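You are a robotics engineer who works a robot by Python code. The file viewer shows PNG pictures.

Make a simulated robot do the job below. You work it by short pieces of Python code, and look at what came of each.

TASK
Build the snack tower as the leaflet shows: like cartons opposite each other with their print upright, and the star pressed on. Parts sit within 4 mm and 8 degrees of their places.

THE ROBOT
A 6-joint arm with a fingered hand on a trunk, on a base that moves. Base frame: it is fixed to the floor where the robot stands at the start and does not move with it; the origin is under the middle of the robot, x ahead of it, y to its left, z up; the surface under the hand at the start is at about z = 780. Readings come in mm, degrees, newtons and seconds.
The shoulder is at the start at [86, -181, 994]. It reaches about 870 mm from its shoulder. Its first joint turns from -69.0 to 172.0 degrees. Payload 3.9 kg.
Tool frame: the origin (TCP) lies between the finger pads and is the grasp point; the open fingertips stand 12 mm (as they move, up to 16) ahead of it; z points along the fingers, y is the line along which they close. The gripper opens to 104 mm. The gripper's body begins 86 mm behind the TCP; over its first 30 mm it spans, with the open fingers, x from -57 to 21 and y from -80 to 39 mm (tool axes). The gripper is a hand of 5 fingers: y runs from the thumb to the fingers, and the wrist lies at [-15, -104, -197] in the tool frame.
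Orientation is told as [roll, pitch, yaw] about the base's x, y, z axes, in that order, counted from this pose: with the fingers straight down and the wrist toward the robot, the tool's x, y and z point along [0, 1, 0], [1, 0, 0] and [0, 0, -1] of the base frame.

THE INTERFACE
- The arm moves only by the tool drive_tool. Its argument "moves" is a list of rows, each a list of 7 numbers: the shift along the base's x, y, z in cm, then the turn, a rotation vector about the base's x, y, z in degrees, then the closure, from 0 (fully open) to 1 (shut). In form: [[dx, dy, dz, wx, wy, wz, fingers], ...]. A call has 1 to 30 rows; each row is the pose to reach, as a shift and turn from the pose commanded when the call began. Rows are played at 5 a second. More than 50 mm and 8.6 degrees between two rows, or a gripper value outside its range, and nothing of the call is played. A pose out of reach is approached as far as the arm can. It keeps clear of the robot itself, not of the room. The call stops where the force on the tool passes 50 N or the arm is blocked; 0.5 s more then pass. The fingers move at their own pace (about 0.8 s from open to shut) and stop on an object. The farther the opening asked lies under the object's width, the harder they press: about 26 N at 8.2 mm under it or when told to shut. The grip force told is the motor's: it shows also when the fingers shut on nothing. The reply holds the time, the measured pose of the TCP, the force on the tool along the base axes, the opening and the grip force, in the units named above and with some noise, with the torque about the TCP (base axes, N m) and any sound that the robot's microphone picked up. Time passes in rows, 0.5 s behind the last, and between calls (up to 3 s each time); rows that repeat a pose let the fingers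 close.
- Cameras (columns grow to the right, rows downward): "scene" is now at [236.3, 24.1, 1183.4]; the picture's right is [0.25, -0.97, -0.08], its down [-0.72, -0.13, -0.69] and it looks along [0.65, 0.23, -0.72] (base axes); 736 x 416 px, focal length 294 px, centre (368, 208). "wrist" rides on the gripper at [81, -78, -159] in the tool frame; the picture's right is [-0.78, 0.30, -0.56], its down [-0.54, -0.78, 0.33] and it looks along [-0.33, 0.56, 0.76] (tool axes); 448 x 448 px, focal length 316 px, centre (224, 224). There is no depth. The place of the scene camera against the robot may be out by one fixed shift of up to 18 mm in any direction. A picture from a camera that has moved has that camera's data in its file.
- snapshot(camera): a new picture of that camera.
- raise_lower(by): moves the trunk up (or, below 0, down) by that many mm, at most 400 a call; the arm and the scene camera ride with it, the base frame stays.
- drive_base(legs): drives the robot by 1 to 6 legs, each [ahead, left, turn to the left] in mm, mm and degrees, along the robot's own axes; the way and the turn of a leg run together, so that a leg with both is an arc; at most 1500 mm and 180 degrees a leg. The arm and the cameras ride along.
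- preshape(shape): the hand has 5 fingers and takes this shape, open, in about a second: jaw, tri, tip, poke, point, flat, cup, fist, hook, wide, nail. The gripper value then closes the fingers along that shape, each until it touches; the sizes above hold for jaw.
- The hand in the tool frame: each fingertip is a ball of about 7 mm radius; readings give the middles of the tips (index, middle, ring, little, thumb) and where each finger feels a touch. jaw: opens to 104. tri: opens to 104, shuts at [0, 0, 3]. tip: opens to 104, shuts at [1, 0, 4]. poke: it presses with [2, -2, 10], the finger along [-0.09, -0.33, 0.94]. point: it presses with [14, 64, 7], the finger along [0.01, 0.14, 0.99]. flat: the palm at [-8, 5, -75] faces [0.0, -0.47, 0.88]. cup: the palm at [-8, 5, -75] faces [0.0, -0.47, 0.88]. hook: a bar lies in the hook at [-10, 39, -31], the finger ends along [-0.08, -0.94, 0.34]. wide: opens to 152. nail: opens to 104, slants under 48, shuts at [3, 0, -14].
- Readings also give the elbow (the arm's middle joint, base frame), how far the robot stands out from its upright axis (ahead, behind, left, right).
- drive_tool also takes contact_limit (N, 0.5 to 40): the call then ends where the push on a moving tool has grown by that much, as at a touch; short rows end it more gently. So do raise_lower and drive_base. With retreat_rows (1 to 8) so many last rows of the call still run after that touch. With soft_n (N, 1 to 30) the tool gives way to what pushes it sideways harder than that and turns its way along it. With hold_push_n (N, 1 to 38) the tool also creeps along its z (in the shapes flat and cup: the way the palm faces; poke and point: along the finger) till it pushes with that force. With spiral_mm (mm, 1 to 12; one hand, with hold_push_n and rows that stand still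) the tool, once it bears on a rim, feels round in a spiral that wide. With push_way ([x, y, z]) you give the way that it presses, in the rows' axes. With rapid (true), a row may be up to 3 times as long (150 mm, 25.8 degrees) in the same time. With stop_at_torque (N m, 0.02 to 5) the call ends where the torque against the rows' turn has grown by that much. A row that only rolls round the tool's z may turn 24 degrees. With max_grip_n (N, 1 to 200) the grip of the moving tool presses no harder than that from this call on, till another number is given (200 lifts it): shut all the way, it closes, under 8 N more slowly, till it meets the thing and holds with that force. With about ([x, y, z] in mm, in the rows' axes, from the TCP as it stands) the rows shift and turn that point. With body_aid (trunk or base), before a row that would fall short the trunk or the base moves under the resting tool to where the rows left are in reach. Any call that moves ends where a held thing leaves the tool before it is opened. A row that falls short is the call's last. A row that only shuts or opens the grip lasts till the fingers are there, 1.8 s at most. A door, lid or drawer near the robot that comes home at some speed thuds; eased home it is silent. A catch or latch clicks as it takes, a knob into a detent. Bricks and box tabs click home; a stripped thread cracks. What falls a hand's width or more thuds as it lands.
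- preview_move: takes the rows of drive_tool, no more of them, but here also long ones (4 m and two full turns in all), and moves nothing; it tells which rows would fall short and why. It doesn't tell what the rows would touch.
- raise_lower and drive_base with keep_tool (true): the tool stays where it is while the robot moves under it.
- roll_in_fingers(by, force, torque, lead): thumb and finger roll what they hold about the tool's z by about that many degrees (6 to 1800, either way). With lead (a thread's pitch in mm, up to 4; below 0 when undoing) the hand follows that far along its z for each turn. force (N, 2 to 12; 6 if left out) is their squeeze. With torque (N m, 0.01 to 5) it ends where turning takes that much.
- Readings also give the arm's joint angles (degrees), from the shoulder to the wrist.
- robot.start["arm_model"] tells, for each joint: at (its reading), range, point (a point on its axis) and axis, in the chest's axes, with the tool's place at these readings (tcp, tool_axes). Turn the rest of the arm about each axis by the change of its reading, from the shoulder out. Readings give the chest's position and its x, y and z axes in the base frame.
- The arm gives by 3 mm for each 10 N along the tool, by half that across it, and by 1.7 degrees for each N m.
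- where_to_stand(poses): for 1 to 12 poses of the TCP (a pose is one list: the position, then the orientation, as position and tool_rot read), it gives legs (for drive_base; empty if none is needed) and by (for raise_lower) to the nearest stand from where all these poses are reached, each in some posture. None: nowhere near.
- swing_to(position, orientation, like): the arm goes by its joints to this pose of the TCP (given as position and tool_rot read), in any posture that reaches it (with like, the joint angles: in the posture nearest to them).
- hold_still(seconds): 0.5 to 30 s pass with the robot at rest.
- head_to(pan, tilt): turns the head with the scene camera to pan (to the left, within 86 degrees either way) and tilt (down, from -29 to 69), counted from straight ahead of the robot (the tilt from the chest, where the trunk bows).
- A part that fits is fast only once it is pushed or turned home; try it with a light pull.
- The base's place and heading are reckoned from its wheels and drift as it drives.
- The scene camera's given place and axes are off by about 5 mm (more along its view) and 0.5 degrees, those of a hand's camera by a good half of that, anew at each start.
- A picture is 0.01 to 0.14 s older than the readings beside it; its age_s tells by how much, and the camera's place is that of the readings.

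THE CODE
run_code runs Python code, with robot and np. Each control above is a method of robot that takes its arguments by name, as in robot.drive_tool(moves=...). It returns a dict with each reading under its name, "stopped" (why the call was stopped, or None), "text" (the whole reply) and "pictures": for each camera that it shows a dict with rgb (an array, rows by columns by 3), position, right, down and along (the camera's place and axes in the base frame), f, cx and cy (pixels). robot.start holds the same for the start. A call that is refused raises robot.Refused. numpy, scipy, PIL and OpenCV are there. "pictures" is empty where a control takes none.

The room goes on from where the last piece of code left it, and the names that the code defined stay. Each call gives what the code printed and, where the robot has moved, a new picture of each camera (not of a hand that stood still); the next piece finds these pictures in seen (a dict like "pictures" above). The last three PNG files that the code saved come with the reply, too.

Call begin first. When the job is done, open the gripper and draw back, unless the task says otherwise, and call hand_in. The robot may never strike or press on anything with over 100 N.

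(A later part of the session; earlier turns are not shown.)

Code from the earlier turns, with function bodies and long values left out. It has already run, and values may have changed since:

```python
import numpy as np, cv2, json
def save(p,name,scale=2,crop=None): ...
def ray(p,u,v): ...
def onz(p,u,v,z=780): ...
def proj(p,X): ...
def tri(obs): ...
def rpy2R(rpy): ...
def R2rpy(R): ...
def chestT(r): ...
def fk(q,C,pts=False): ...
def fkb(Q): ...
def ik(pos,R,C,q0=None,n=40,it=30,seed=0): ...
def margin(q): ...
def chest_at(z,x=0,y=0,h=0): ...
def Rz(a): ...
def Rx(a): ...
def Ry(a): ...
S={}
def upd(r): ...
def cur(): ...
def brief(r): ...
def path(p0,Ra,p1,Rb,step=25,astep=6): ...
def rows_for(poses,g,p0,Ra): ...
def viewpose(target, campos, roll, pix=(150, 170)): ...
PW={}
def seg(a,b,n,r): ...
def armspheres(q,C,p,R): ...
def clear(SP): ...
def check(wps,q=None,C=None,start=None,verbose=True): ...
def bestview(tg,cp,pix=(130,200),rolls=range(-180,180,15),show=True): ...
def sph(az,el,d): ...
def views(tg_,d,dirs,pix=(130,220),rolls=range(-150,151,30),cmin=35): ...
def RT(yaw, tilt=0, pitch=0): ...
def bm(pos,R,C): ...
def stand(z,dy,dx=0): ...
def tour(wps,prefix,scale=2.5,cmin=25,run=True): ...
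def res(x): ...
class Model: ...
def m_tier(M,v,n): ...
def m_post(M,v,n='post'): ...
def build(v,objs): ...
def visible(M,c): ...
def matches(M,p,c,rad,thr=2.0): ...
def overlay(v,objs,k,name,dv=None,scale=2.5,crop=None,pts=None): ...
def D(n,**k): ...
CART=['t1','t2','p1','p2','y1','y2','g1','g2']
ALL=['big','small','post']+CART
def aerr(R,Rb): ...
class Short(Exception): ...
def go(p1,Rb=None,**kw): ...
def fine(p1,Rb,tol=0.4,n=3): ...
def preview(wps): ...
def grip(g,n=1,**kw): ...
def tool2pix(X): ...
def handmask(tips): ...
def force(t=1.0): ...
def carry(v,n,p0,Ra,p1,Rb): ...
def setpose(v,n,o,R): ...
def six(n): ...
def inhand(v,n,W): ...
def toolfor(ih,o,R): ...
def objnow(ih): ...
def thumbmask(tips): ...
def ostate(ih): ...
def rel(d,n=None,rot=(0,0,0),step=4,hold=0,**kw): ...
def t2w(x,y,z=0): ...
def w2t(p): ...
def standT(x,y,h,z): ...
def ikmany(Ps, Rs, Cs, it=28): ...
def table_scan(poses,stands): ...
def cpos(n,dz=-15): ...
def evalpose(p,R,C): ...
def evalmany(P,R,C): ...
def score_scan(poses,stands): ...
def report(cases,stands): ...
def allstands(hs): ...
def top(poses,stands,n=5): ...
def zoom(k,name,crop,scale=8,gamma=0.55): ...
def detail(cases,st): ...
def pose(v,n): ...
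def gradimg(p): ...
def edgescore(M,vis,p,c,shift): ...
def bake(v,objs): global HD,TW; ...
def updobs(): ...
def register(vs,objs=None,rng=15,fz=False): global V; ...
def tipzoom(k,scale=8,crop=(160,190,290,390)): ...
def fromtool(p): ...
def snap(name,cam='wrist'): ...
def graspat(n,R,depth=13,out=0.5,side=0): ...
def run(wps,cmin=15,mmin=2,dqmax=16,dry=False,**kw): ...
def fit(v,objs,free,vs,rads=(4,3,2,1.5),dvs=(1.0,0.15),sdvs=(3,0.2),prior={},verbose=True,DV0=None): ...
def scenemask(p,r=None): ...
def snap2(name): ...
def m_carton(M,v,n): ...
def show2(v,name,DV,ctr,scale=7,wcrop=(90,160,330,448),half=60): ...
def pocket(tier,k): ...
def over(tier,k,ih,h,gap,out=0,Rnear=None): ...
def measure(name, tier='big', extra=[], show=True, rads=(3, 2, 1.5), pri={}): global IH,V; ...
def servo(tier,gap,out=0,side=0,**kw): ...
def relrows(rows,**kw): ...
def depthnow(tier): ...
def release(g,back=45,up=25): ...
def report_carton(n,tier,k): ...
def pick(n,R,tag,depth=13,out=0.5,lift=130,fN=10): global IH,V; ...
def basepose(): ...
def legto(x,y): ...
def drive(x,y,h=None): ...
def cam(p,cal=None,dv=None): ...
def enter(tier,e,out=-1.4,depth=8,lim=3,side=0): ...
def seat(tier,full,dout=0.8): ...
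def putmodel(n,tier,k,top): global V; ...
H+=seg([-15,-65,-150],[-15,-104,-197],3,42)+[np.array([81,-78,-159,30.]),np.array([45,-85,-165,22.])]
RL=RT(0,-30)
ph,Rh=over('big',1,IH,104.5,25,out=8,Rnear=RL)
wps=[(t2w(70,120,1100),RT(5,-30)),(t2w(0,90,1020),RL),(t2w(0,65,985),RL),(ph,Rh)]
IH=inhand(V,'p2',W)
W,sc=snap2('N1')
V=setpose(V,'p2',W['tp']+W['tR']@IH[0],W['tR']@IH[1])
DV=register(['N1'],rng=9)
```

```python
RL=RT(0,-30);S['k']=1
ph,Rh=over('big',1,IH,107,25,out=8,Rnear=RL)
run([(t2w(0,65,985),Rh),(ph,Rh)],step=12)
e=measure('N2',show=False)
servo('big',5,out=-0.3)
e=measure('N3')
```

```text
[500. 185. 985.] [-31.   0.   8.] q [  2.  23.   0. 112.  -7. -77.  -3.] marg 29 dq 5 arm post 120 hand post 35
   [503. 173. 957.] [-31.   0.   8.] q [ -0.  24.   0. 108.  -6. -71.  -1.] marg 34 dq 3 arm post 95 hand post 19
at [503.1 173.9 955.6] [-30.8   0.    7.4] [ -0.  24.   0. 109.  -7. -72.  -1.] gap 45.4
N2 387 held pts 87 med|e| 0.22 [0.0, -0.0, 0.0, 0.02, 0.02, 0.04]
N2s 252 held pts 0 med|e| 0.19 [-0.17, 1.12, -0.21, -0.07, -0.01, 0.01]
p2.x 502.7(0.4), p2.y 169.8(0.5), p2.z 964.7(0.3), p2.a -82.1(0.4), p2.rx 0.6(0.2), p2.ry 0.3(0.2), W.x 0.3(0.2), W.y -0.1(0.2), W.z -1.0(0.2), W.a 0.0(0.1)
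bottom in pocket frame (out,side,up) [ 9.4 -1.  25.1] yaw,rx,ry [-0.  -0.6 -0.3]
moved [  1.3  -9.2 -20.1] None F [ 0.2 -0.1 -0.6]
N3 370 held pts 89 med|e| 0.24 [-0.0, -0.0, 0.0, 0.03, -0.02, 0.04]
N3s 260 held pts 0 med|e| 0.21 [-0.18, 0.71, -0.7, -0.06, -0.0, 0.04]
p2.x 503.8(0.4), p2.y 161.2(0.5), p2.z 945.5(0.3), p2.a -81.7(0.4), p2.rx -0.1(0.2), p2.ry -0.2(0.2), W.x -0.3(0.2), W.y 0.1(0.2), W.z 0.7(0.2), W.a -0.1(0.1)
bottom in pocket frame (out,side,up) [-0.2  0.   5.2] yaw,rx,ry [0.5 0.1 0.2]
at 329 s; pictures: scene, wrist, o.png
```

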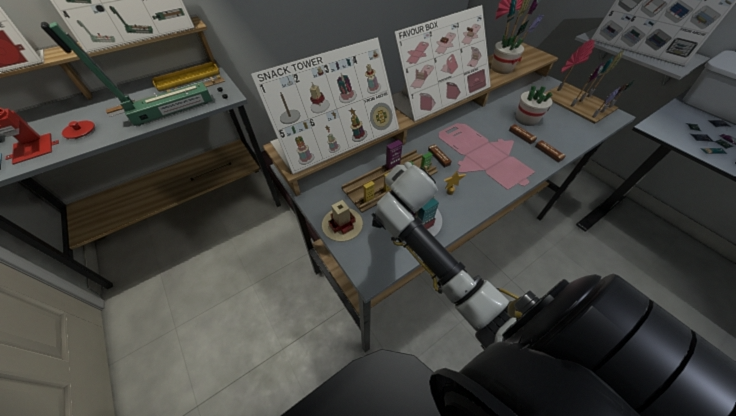

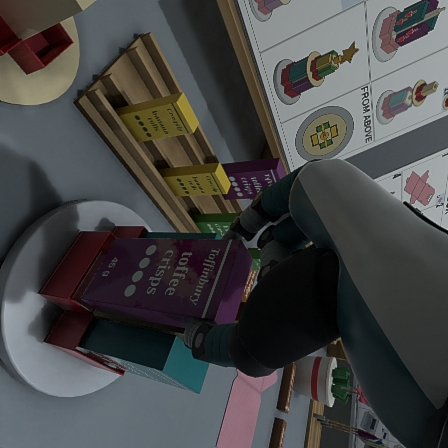

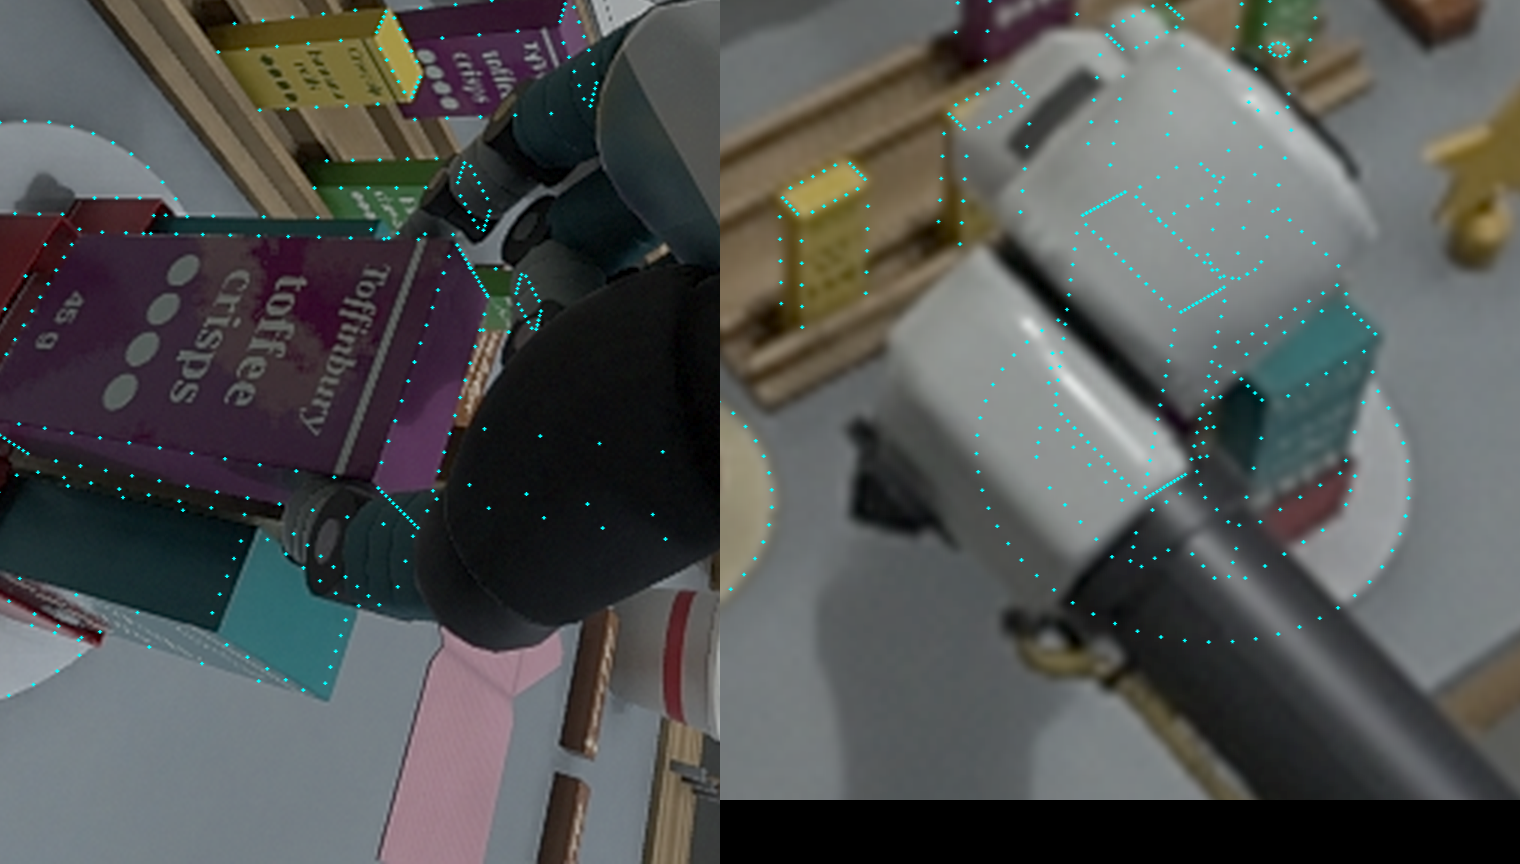

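```python
r=enter('big',e,out=-1.1)
if not r['stopped']:
    d,F=seat('big',35,dout=0.6)
    e=measure('N4')
    if e[2]<-32:
        release(0.38)
        putmodel('p2','big',1,72.5);V['t1.z']+=1.3;V['t2.z']+=0.6
        W=snap('N5');DV=register(['N5'],rng=0,fz=True)
        V,_,DV=fit(V,ALL,['t1.x','t1.y','t1.z']+six('p2'),['N5'],rads=(3,2,1.5),dvs=(0.3,0.05),prior={'t1.z':2,'p2.z':2,'p2.rx':1,'p2.ry':1})
        report_carton('t1','big',2);report_carton('p2','big',1)
        overlay(V,ALL,'N5','w.png',DV['N5'])
else: e=measure('N4')
```

```text
enter None [-0.   0.2 -0.2] [-0.02, -0.01, -0.04] [-2.5  1.6 -8.2]
seat stopped in row 12: the force on the tool changed by as much as was asked; the commanded pose now lies on the row's line, as far along as the tool got [-0.1 -0.7  1.1] [ -0.4   1.4 -33.7]
seat2 stopped in row 2: the force on the tool changed by as much as was asked; the commanded pose now lies on the row's line, as far along as the tool got [-0.8  0.1  1.8] [ -0.3   1.2 -34. ]
N4 297 held pts 51 med|e| 0.25 [-0.0, 0.0, 0.0, 0.02, -0.02, 0.02]
N4s 323 held pts 0 med|e| 0.22 [-0.06, 1.98, -0.91, -0.06, 0.03, 0.08]
p2.x 503.3(0.4), p2.y 160.9(0.5), p2.z 906.3(0.3), p2.a -82.4(0.5), p2.rx 0.1(0.3), p2.ry -0.3(0.4), W.x -1.2(0.2), W.y -0.0(0.2), W.z -0.2(0.2), W.a 0.0(0.1)
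bottom in pocket frame (out,side,up) [ -0.9  -0.9 -33.9] yaw,rx,ry [-0.2 -0.1  0.3]
grip None gap 64.8 gf 0.1 F [0.3, -0.7, -0.8] tips [[-1.7, 39.2, 3.7], [-8.4, -4.2, -47.7], [-25.3, -6.4, -55.2], [-36.3, -8.3, -62.2], [0.5, -41.5, 2.8]] []
go: None p [501.3 186.6 957.7] err [-0.1 -0.5 -1.5] rot [-31.2   0.7   7.3] aerr [0. 0. 0.] F [0.5, 0.2, -0.2] gap 65.6 0.0 q [  1.  20.   0. 109. -10. -74.  -3.]
coarse (-1, 0, 0)
N5 401 held pts 0 med|e| 0.24 [-0.1, 0.0, 0.06, 0.03, -0.02, 0.06]
W.x 1.2(0.8), W.y -0.3(0.8), W.a 0.0(0.1), W.z 0.5(0.7)
N5 403 held pts 0 med|e| 0.23 [0.02, -0.06, 0.01, 0.03, -0.02, 0.02]
t1.x 469.0(0.5), t1.y 114.7(1.6), t1.z 906.8(1.1), p2.x 503.7(0.5), p2.y 160.3(0.9), p2.z 906.3(0.8), p2.a 97.9(0.8), p2.rx -0.3(0.3), p2.ry 0.2(0.7)
t1 top (out,side,up from rim) [-0.4 -0.1 73.1] yaw,rx,ry [0. 0. 0.]
p2 top (out,side,up from rim) [-0.5  0.1 72.6] yaw,rx,ry [ 0.1 -0.3  0.2]
at 343 s; pictures: scene, wrist, o.png, w.png
```

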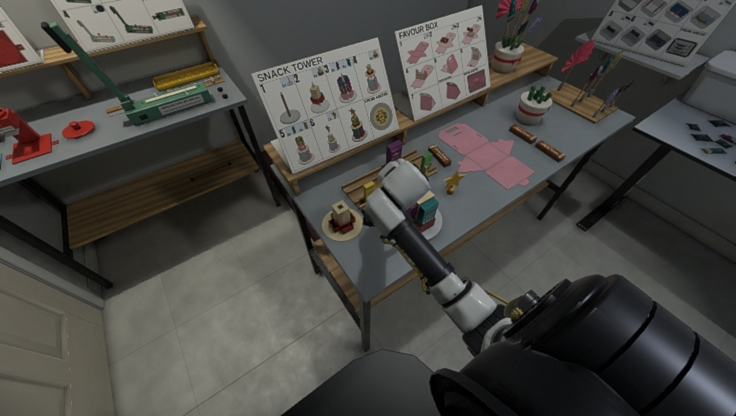

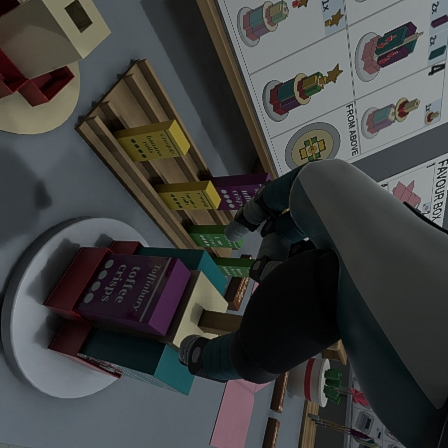

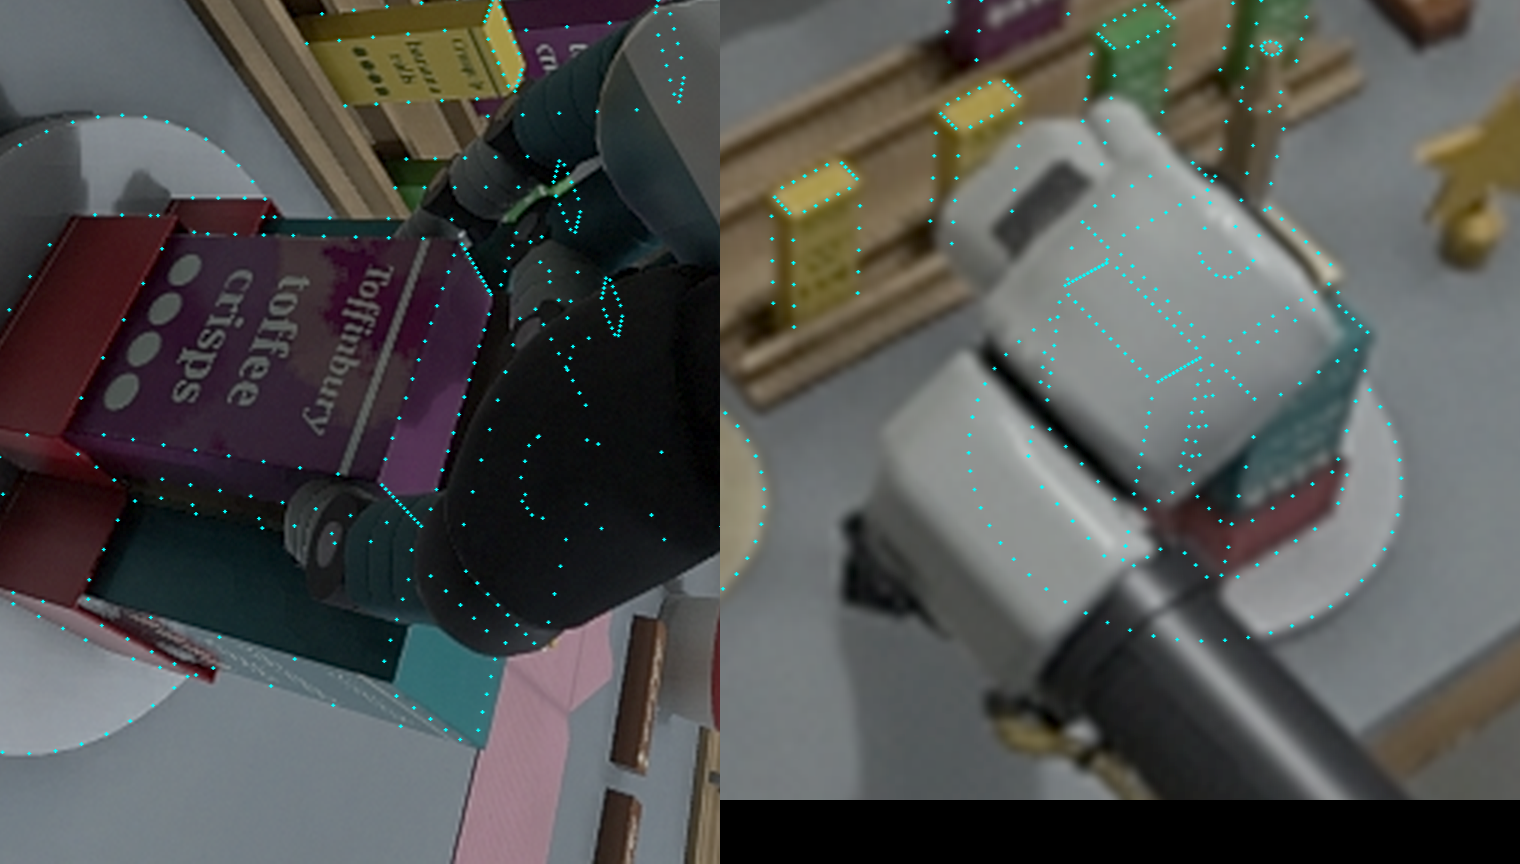

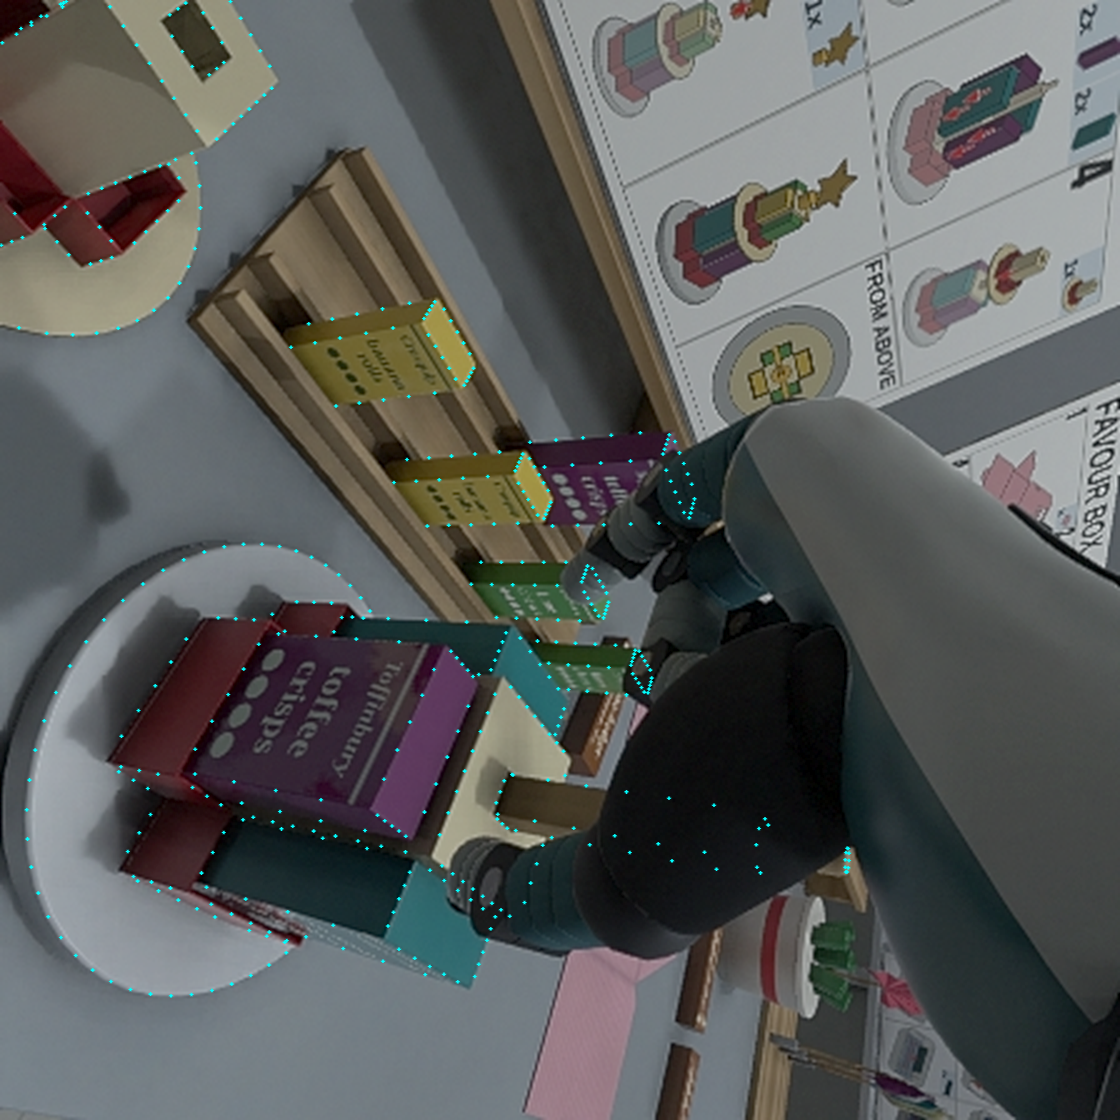

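```python
print(basepose())
st=(*basepose()[0],basepose()[1])
detail({'p1B%d'%t_:[(cpos('p1'),RT(-90,t_)),(cpos('p1',110),RT(-90,t_))] for t_ in(12,15,20)},st)
run([(t2w(0,105,1030),RT(0,-25)),(t2w(110,100,1060),RT(-45,0)),(t2w(190,30,1030),RT(-90,17))])
r=upd(robot.raise_lower(by=-185,keep_tool=True));print(brief(r),r['chest position'],r['stands out'])
RB=RT(-90,16)
wps=[(cpos('p1',110),RB),(cpos('p1',35),RB),(cpos('p1',-12),RB)]
run(wps,dry=True)
```

```text
(array([-438.3,  488.4]), np.float64(0.5311612271993678))
stand (np.float64(-438.302310497823), np.float64(488.3630253781062), np.float64(0.5311612271993678)) [1000, 1070, 1140, 1210, 1280, 1346]
     p1B12    6    9    2  -99  -99  -99
     p1B15    7   15   12  -99  -99  -99
     p1B20    2    9   18  -99  -99  -99
   [ 494.  224. 1030.] [-25.   0.   8.] q [  6.  21.   0. 120.  -3. -89.  -4.] marg 24 dq 4 arm post 121 hand post 41
   [ 604.  235. 1060.] [  0.   0. -37.] q [ 32.  14.   0.  91. -11. -95.  37.] marg 20 dq 5 arm post 169 hand post 87
   [ 693.  177. 1030.] [ 17.   0. -82.] q [ 47.  13.   0.  52. -26. -81.  88.] marg 22 dq 7 arm post 163 hand post 112
at [ 692.4  176.5 1030.9] [ 17.4   0.1 -81.7] [ 46.  13.   0.  56. -26. -82.  87.] gap 65.6
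{'stopped': None, 'position': [692.0, 177.6, 1032.6], 'tool_rot': [17.4, 0.1, -82.2], 'contact_force': [-0.1, 0.0, 0.4], 'moment': [0.02, -0.01, 0.01], 'finger_gap': 65.6, 'grip_force': 0.0, 'joint angles': [65.3, 15.2, 0.0, 69.3, -26.5, -104.6, 72.6]} [7.0, 531.2, 1159.7] [634.0, 320.0, 284.0, 516.0]
   [ 742.   69. 1006.] [ 16.   0. -82.] q [ 80.  23.   0.  32. -23. -80.  73.] marg 14 dq 11 arm post 88 hand leaflet 124
   [742.  69. 931.] [ 16.   0. -82.] q [ 72.  23.   0.  32. -22. -74.  78.] marg 30 dq 3 arm post 61 hand leaflet 85
   [742.  69. 884.] [ 16.   0. -82.] q [ 69.  23.   0.  28. -22. -69.  81.] marg 26 dq 3 arm post 47 hand leaflet 60
at 354 s; pictures: scene, wrist
```

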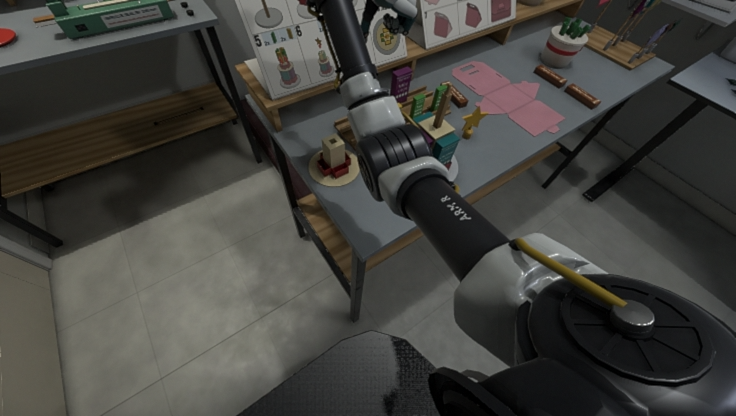

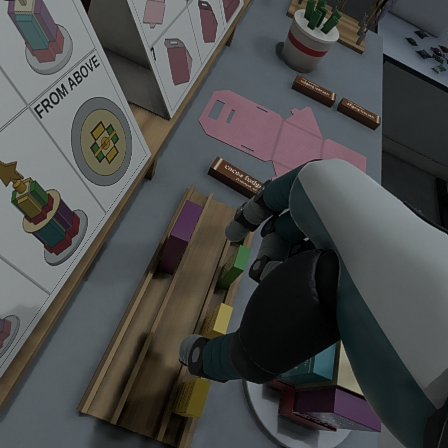

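```python
run(wps[:1]);W=snap('O0');run(wps[1:2],step=12);W=snap('O1')
DV=register(['O0','O1'],rng=4)
V,_,DV=fit(V,ALL,['p1.x','p1.y'],['O0','O1'],rads=(3,2,1.5),dvs=(0.5,0.05))
overlay(V,ALL,'O1','w.png',DV['O1'],scale=2)
```

```text
[ 742.   69. 1006.] [ 16.   0. -82.] q [ 80.  23.   0.  32. -23. -80.  73.] marg 14 dq 11 arm post 88 hand leaflet 124
at [ 742.5   67.2 1003.2] [ 16.   -0.1 -81.7] [ 78.  24.   0.  36. -23. -82.  73.] gap 65.6
   [742.  69. 931.] [ 16.   0. -82.] q [ 71.  23.   0.  33. -21. -75.  78.] marg 31 dq 3 arm post 60 hand leaflet 85
at [741.1  70.4 931. ] [ 15.9   0.  -81.7] [ 70.  23.   0.  36. -21. -77.  77.] gap 65.6
coarse (np.float64(879.3307478156637), np.float64(2.0), np.float64(0.5))
O0 79 held pts 0 med|e| 0.17 [0.05, 0.28, -0.32, -0.04, -0.01, -0.04]
O1 52 held pts 0 med|e| 0.22 [0.25, -0.72, -0.45, 0.02, 0.05, 0.01]
W.x 1.1(0.6), W.y -0.7(0.7), W.a 0.0(0.1)
O0 79 held pts 0 med|e| 0.15 [0.12, 0.47, -0.23, -0.03, 0.0, -0.02]
O1 52 held pts 0 med|e| 0.23 [0.41, -0.52, -0.17, 0.01, 0.02, -0.0]
p1.x 743.4(0.2), p1.y 68.3(0.2)
at 359 s; pictures: scene, wrist, w.png
```

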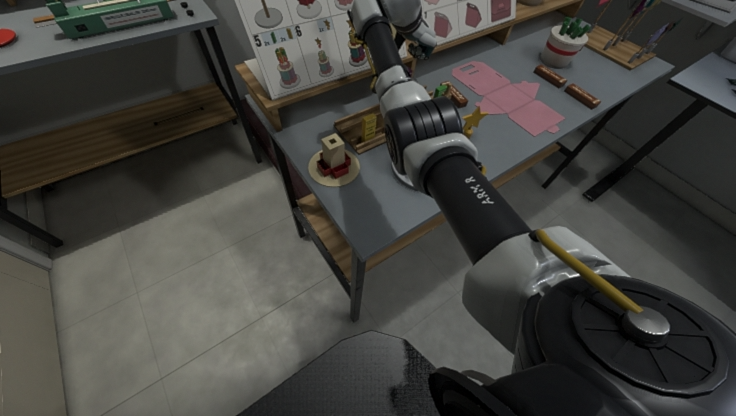

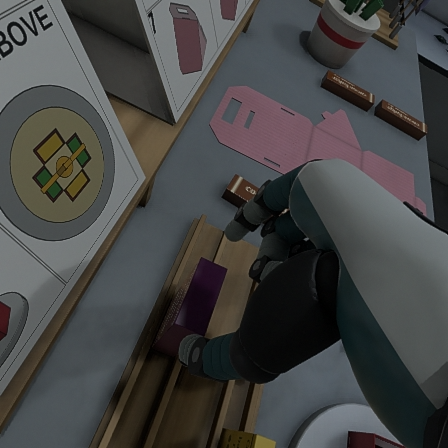

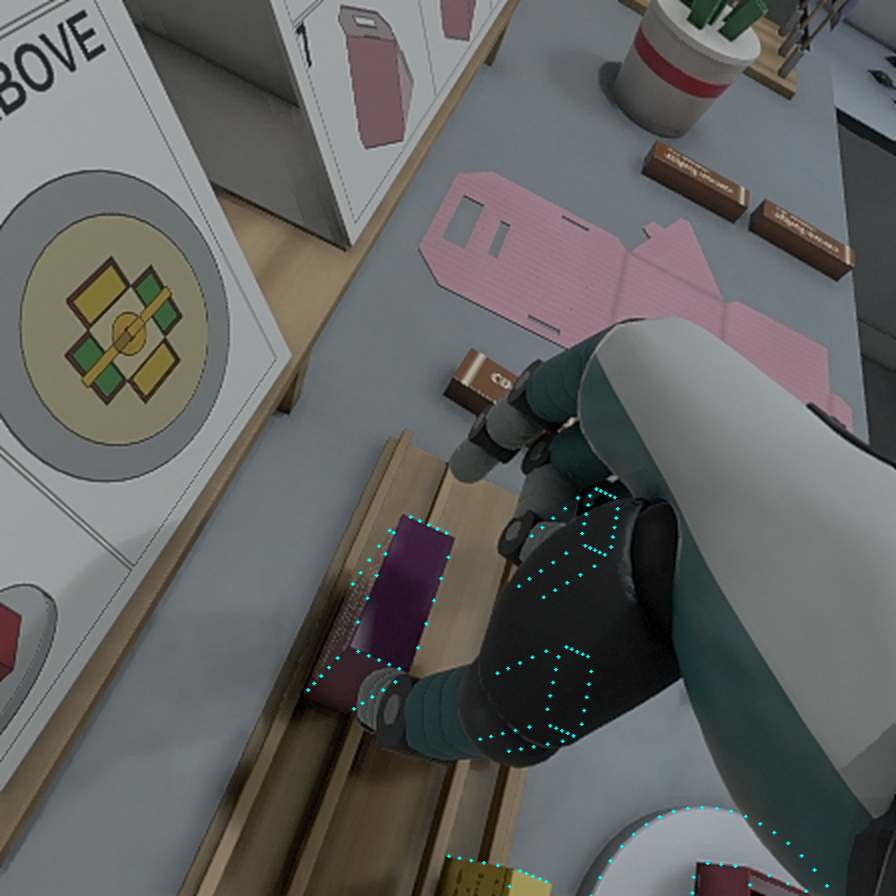

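```python
pick('p1',RT(-90,16),'O2')
run([(t2w(190,20,1050),RT(-90,16))])
r=upd(robot.raise_lower(by=185,keep_tool=True));print(brief(r),r['chest position'])
RR=RT(0,16);S['k']=3
ph,Rh=over('big',3,IH,107,25,out=8,Rnear=RR)
wps=[(t2w(140,30,1140),RT(-60,16)),(t2w(90,-10,1150),RT(0,16)),(t2w(30,-80,1120),RR),(t2w(0,-75,1020),RR),(t2w(0,-60,985),Rh),(ph,Rh)]
run(wps+[over('big',3,IH,107,-33,Rnear=RR)],dry=True,cmin=-5)
```

```text
O2a 73 held pts 73 med|e| 0.21 [0.0, -0.0, -0.0, 0.0, -0.0, 0.0]
p1.x 744.6(0.1), p1.y 67.7(0.2), p1.z 894.7(0.6)
wanted shift [-0.3  0.  -2.4]
grip None gap 46.2 gf 10.1 F [0.0, -0.4, 0.5] tips [[-0.5, 28.4, 4.0], [-9.1, -3.1, -59.2], [-25.0, -5.8, -64.0], [-36.0, -6.3, -69.6], [0.4, -33.2, 3.0]] ['touch: [[0.5, 25.0, 3.9], -, -, -, [0.5, -27.0, 3.6]]']
O2b 92 held pts 92 med|e| 0.13 [0.0, -0.0, -0.0, 0.0, -0.0, 0.0]
p1.x 744.9(0.1), p1.y 68.4(0.2), p1.z 894.4(0.5), p1.a 8.3(0.2), p1.rx -0.0(0.1), p1.ry 0.3(0.1)
[ 0.   0.3 -0.7]
[ 0.   0.  -0.2]
O2c 94 held pts 94 med|e| 0.13 [0.0, -0.0, -0.0, 0.0, 0.0, 0.0]
p1.x 744.7(0.1), p1.y 67.3(0.2), p1.z 1024.1(0.5), p1.a 7.7(0.2), p1.rx 0.4(0.1), p1.ry 0.4(0.1)
in hand [ 4.6 -0.9 -8.6] ([744.4, 66.6, 1023.1], [7.7, 0.4, 0.4])
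   [ 695.  166. 1050.] [ 16.   0. -82.] q [  69.   16.    0.   65.  -26. -104.   71.] marg 11 dq 8 arm post 92 hand post 129
at [ 693.5  167.2 1052.2] [ 15.9   0.  -81.8] [  69.   16.    0.   66.  -27. -105.   70.] gap 44.0
{'stopped': None, 'position': [693.6, 167.3, 1049.1], 'tool_rot': [15.8, 0.0, -81.8], 'contact_force': [0.4, -0.5, 0.3], 'moment': [0.01, -0.04, -0.01], 'finger_gap': 44.0, 'grip_force': 10.7, 'joint angles': [48.9, 14.2, 0.0, 54.6, -25.3, -84.1, 84.9]} [-19.2, 526.5, 1345.9]
   [ 645.  169. 1140.] [ 16.   0. -52.] q [ 40.  26.   0.  88.   1. -95.  55.] marg 20 dq 7 arm post 174 hand post 131
   [ 601.  122. 1150.] [16.  0.  8.] q [ 38.  53.   0.  81.  65. -86.   2.] marg 21 dq 7 arm post 174 hand post 126
   [ 551.   45. 1120.] [16.  0.  8.] q [ 22.  69.   0.  78.  85. -73.  -6.] marg 32 dq 5 arm post 221 hand post 109
   [ 521.   45. 1020.] [16.  0.  8.] q [  2.  72.   0.  80.  94. -55. -11.] marg 47 dq 5 arm post 147 hand post 64
   [519.  60. 985.] [17. -1.  8.] q [  1.  67.   0.  81.  91. -52. -11.] marg 62 dq 2 arm post 114 hand post 51
   [518.  69. 956.] [17. -1.  8.] q [  2.  63.   0.  79.  86. -52. -12.] marg 63 dq 2 arm post 90 hand big 30
   [517.  77. 898.] [17. -1.  8.] q [  5.  54.   0.  72.  81. -53. -18.] marg 62 dq 3 arm post 61 hand big -3
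at 376 s; pictures: scene, wrist, w0.png, w1.png
```

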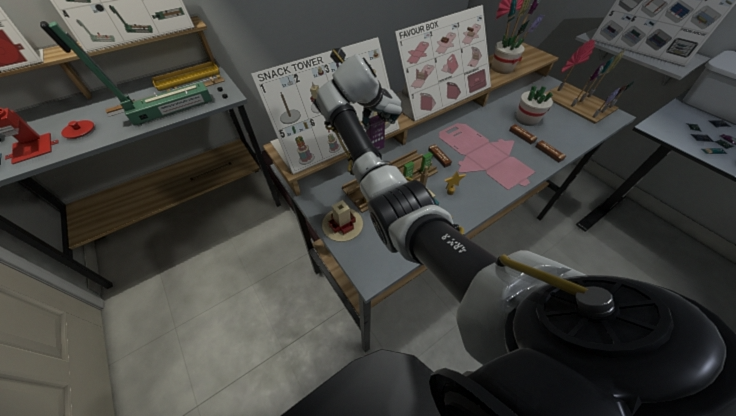

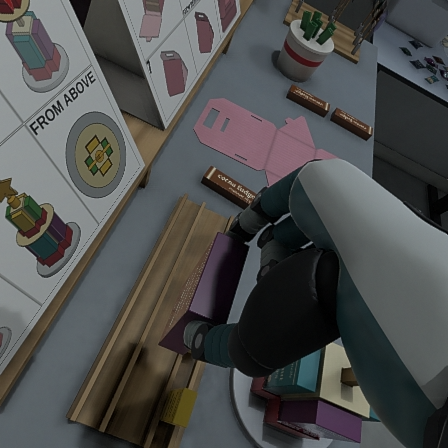

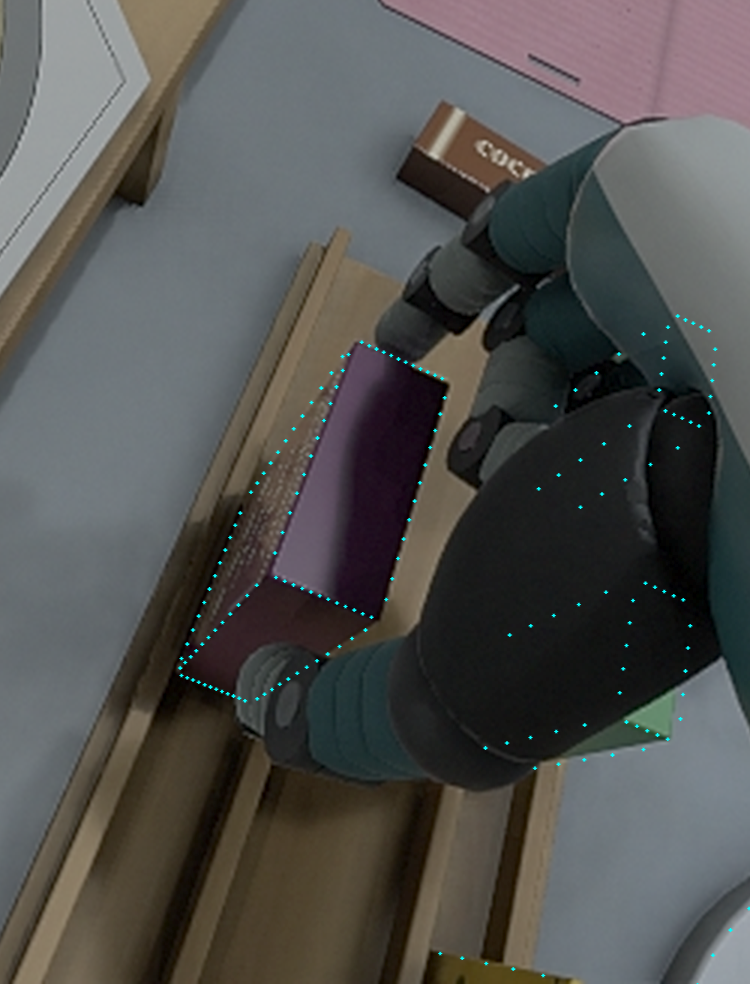

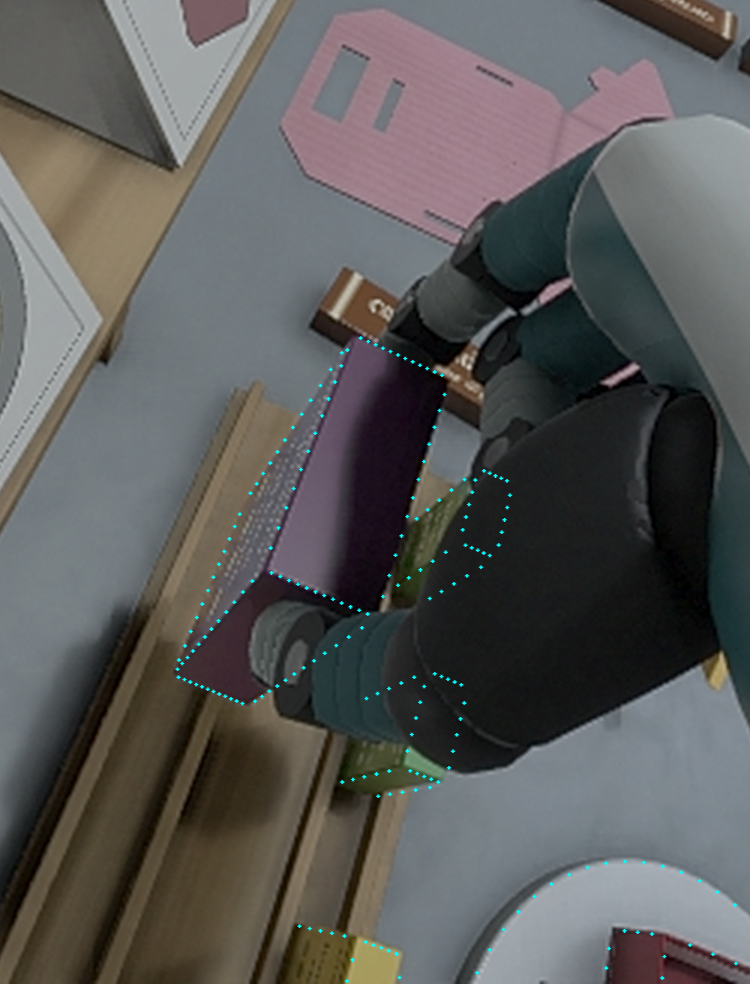

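```python
run(wps[:4]);W=snap('P0');V=setpose(V,'p1',W['tp']+W['tR']@IH[0],W['tR']@IH[1]);DV=register(['P0'],rng=4)
ph,Rh=over('big',3,IH,107,25,out=8,Rnear=RR)
run([(t2w(0,-60,985),Rh),(ph,Rh)],step=12)
e=measure('P1',show=False)
servo('big',5,out=-0.3)
e=measure('P2')
```

```text
[ 645.  169. 1140.] [ 16.   0. -52.] q [ 40.  26.   0.  88.   1. -95.  55.] marg 20 dq 7 arm post 174 hand post 131
   [ 601.  122. 1150.] [16.  0.  8.] q [ 38.  53.   0.  81.  65. -86.   2.] marg 21 dq 7 arm post 174 hand post 126
   [ 551.   45. 1120.] [16.  0.  8.] q [ 22.  69.   0.  78.  85. -73.  -6.] marg 32 dq 5 arm post 221 hand post 109
   [ 521.   45. 1020.] [16.  0.  8.] q [  2.  72.   0.  80.  94. -55. -11.] marg 47 dq 5 arm post 147 hand post 64
at [ 520.    44.6 1020.9] [16.   0.   8.2] [ -0.  74.   0.  82.  95. -53. -10.] gap 44.4
coarse (np.float64(3147.870965829403), np.float64(-1.0), np.float64(-1.0))
P0 410 held pts 0 med|e| 0.23 [-0.13, 0.2, 0.34, 0.04, -0.02, 0.03]
W.x -1.2(0.7), W.y -1.1(0.7), W.a 0.0(0.1)
   [518.  59. 985.] [17. -1.  8.] q [  1.  67.   0.  81.  90. -53. -11.] marg 61 dq 4 arm post 114 hand post 51
   [517.  68. 956.] [17. -1.  8.] q [  2.  63.   0.  79.  86. -53. -12.] marg 62 dq 2 arm post 90 hand big 30
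at [517.1  69.6 958.1] [16.7 -0.6  7.8] [ -0.  64.   0.  81.  87. -51. -10.] gap 44.4
P1 475 held pts 93 med|e| 0.22 [0.0, 0.0, 0.0, 0.01, 0.0, 0.01]
P1s 570 held pts 48 med|e| 0.24 [1.52, 1.39, -2.1, 0.02, -0.04, 0.08]
p1.x 516.5(0.3), p1.y 71.3(0.1), p1.z 967.3(0.5), p1.a 98.0(0.2), p1.rx -0.0(0.1), p1.ry -0.3(0.1), W.x -0.0(0.2), W.y 0.9(0.1), W.z 1.1(0.2), W.a 0.0(0.1)
bottom in pocket frame (out,side,up) [ 7.   0.7 25.5] yaw,rx,ry [0.  0.  0.3]
moved [ -1.7   7.7 -20.5] None F [-0.3  0.1 -0.7]
P2 431 held pts 73 med|e| 0.23 [-0.0, -0.0, 0.0, 0.0, 0.02, -0.01]
P2s 560 held pts 37 med|e| 0.23 [1.84, 1.5, -1.3, 0.03, -0.05, 0.07]
p1.x 514.4(0.2), p1.y 78.2(0.1), p1.z 946.0(0.4), p1.a 96.5(0.2), p1.rx 0.4(0.1), p1.ry -0.1(0.2), W.x 0.1(0.1), W.y -0.3(0.1), W.z -0.3(0.1), W.a -0.0(0.1)
bottom in pocket frame (out,side,up) [-0.1 -1.3  4.5] yaw,rx,ry [-1.4 -0.4  0.1]
at 392 s; pictures: scene, wrist, o.png
```

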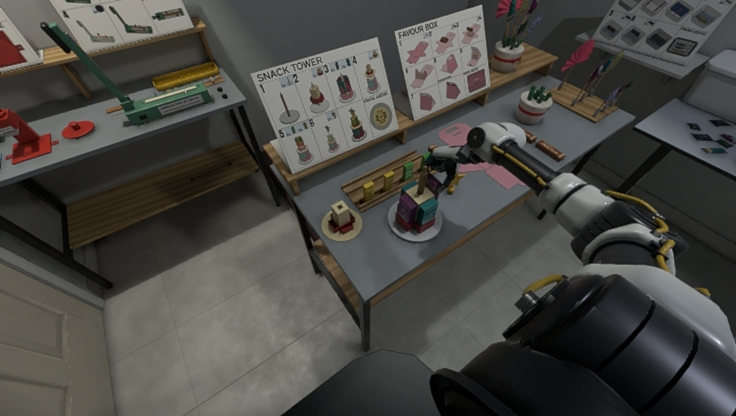

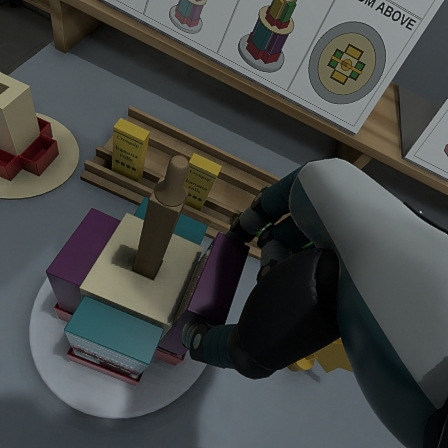

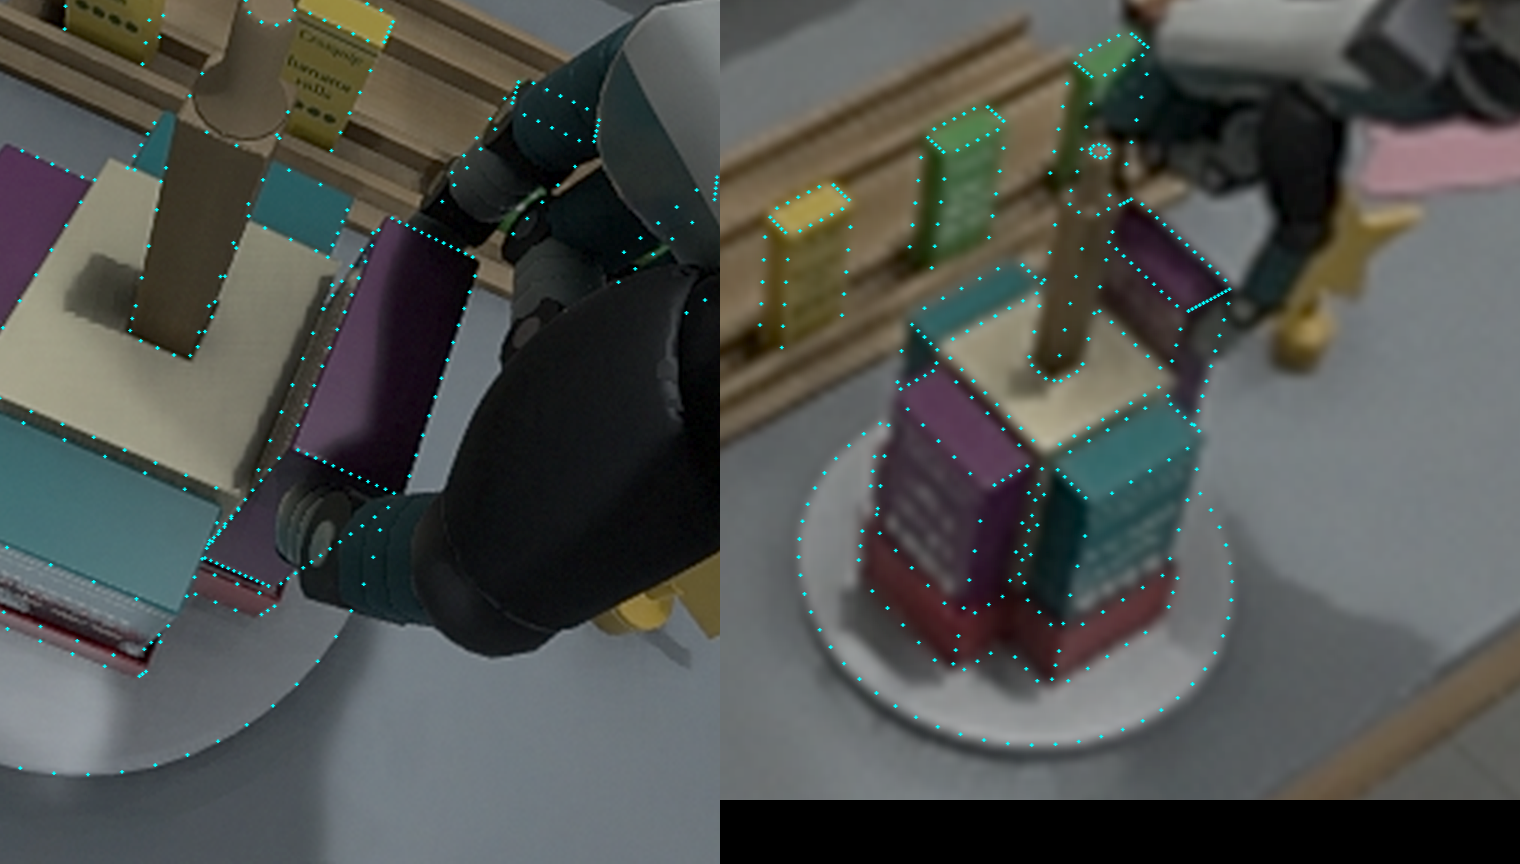

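```python
servo('big',4,out=-0.3)
e=measure('P3',show=False)
r=enter('big',e,out=-1.1)
if not r['stopped']:
    d,F=seat('big',35,dout=0.6)
    e=measure('P4',show=False)
    if e[2]<-32:
        release(0.38)
        putmodel('p1','big',3,72.5)
        W=snap('P5');DV=register(['P5'],rng=0,fz=True)
        V,_,DV=fit(V,ALL,[n+c for n in('t1','t2','p1','p2') for c in('.x','.y','.z')],['P5','N5'],rads=(3,2,1.5),dvs=(0.7,0.05),prior={n+'.z':2 for n in CART})
        for n,k in(('t2',0),('p2',1),('t1',2),('p1',3)): report_carton(n,'big',k)
        overlay(V,ALL,'P5','w.png',DV['P5'])
else: e=measure('P4')
```

```text
moved [ 0.6  0.5 -0.5] None F [0.1 0.4 0.1]
P3 441 held pts 75 med|e| 0.22 [-0.0, -0.0, 0.0, 0.01, -0.02, 0.03]
P3s 555 held pts 37 med|e| 0.22 [2.28, 1.67, -1.72, -0.0, -0.03, 0.03]
p1.x 514.1(0.3), p1.y 78.1(0.1), p1.z 944.8(0.4), p1.a 98.9(0.3), p1.rx -0.3(0.1), p1.ry 0.4(0.2), W.x -0.8(0.1), W.y -0.5(0.1), W.z -0.2(0.1), W.a 0.1(0.1)
bottom in pocket frame (out,side,up) [0.6 0.6 3.5] yaw,rx,ry [ 0.9  0.3 -0.4]
enter None [-0.2 -1.6  0.5] [-0.02, -0.02, -0.04] [-1.7  0.5 -8.3]
seat stopped in row 12: the force on the tool changed by as much as was asked; the commanded pose now lies on the row's line, as far along as the tool got [ 0.3 -0.3  0.9] [ -0.8   0.4 -36.2]
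seat2 stopped in row 2: the force on the tool changed by as much as was asked; the commanded pose now lies on the row's line, as far along as the tool got [0.8 0.1 0.4] [ -2.3   1.8 -35.7]
P4 358 held pts 38 med|e| 0.33 [0.0, -0.0, -0.0, 0.02, -0.01, 0.03]
P4s 534 held pts 24 med|e| 0.23 [1.36, 1.24, -1.71, -0.04, -0.1, -0.02]
p1.x 514.6(0.4), p1.y 80.3(0.2), p1.z 905.5(0.6), p1.a 99.2(0.4), p1.rx -0.4(0.5), p1.ry -0.1(0.7), W.x 1.1(0.1), W.y 1.7(0.1), W.z -0.6(0.1), W.a 0.0(0.1)
bottom in pocket frame (out,side,up) [ -0.9   0.2 -35.2] yaw,rx,ry [1.2 0.4 0.1]
grip None gap 66.3 gf 0.0 F [-0.4, -0.5, 0.1] tips [[-0.1, 39.6, 4.1], [-9.1, -4.1, -47.1], [-25.0, -7.5, -56.2], [-36.3, -7.8, -62.0], [0.2, -39.6, 3.0]] []
go: None p [516.7  65.4 964.7] err [-0.8 -1.4  0.7] rot [16.4 -1.1  9.2] aerr [0. 0. 0.] F [-0.5, 0.0, -0.1] gap 66.3 0.0 q [ -0.  65.   0.  81.  89. -51. -12.]
coarse (-1, 0, 0)
P5 405 held pts 0 med|e| 0.30 [-0.04, 0.06, 0.1, 0.01, -0.02, 0.02]
W.x -0.2(0.7), W.y -1.2(0.7), W.a 0.0(0.1), W.z 0.6(0.7)
P5 417 held pts 0 med|e| 0.28 [-0.0, 0.05, 0.03, 0.02, -0.01, -0.0]
N5 392 held pts 0 med|e| 0.23 [0.69, 0.76, 0.24, 0.07, 0.01, -0.07]
t1.x 469.1(0.1), t1.y 113.1(0.2), t1.z 907.1(0.3), t2.x 549.5(0.3), t2.y 124.3(0.2), t2.z 907.7(0.3), p1.x 515.1(0.5), p1.y 79.3(0.2), p1.z 907.1(1.2), p2.x 503.3(0.1), p2.y 160.1(0.2), p2.z 907.7(0.2)
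t2 top (out,side,up from rim) [-0.5 -0.3 73.4] yaw,rx,ry [-0.  0.  0.]
p2 top (out,side,up from rim) [ 0.6  0.3 73.3] yaw,rx,ry [ 0.1 -0.3  0.2]
t1 top (out,side,up from rim) [-0.3  0.1 72.7] yaw,rx,ry [0. 0. 0.]
p1 top (out,side,up from rim) [-0.9  0.1 72.8] yaw,rx,ry [0. 0. 0.]
at 408 s; pictures: scene, wrist, w.png
```

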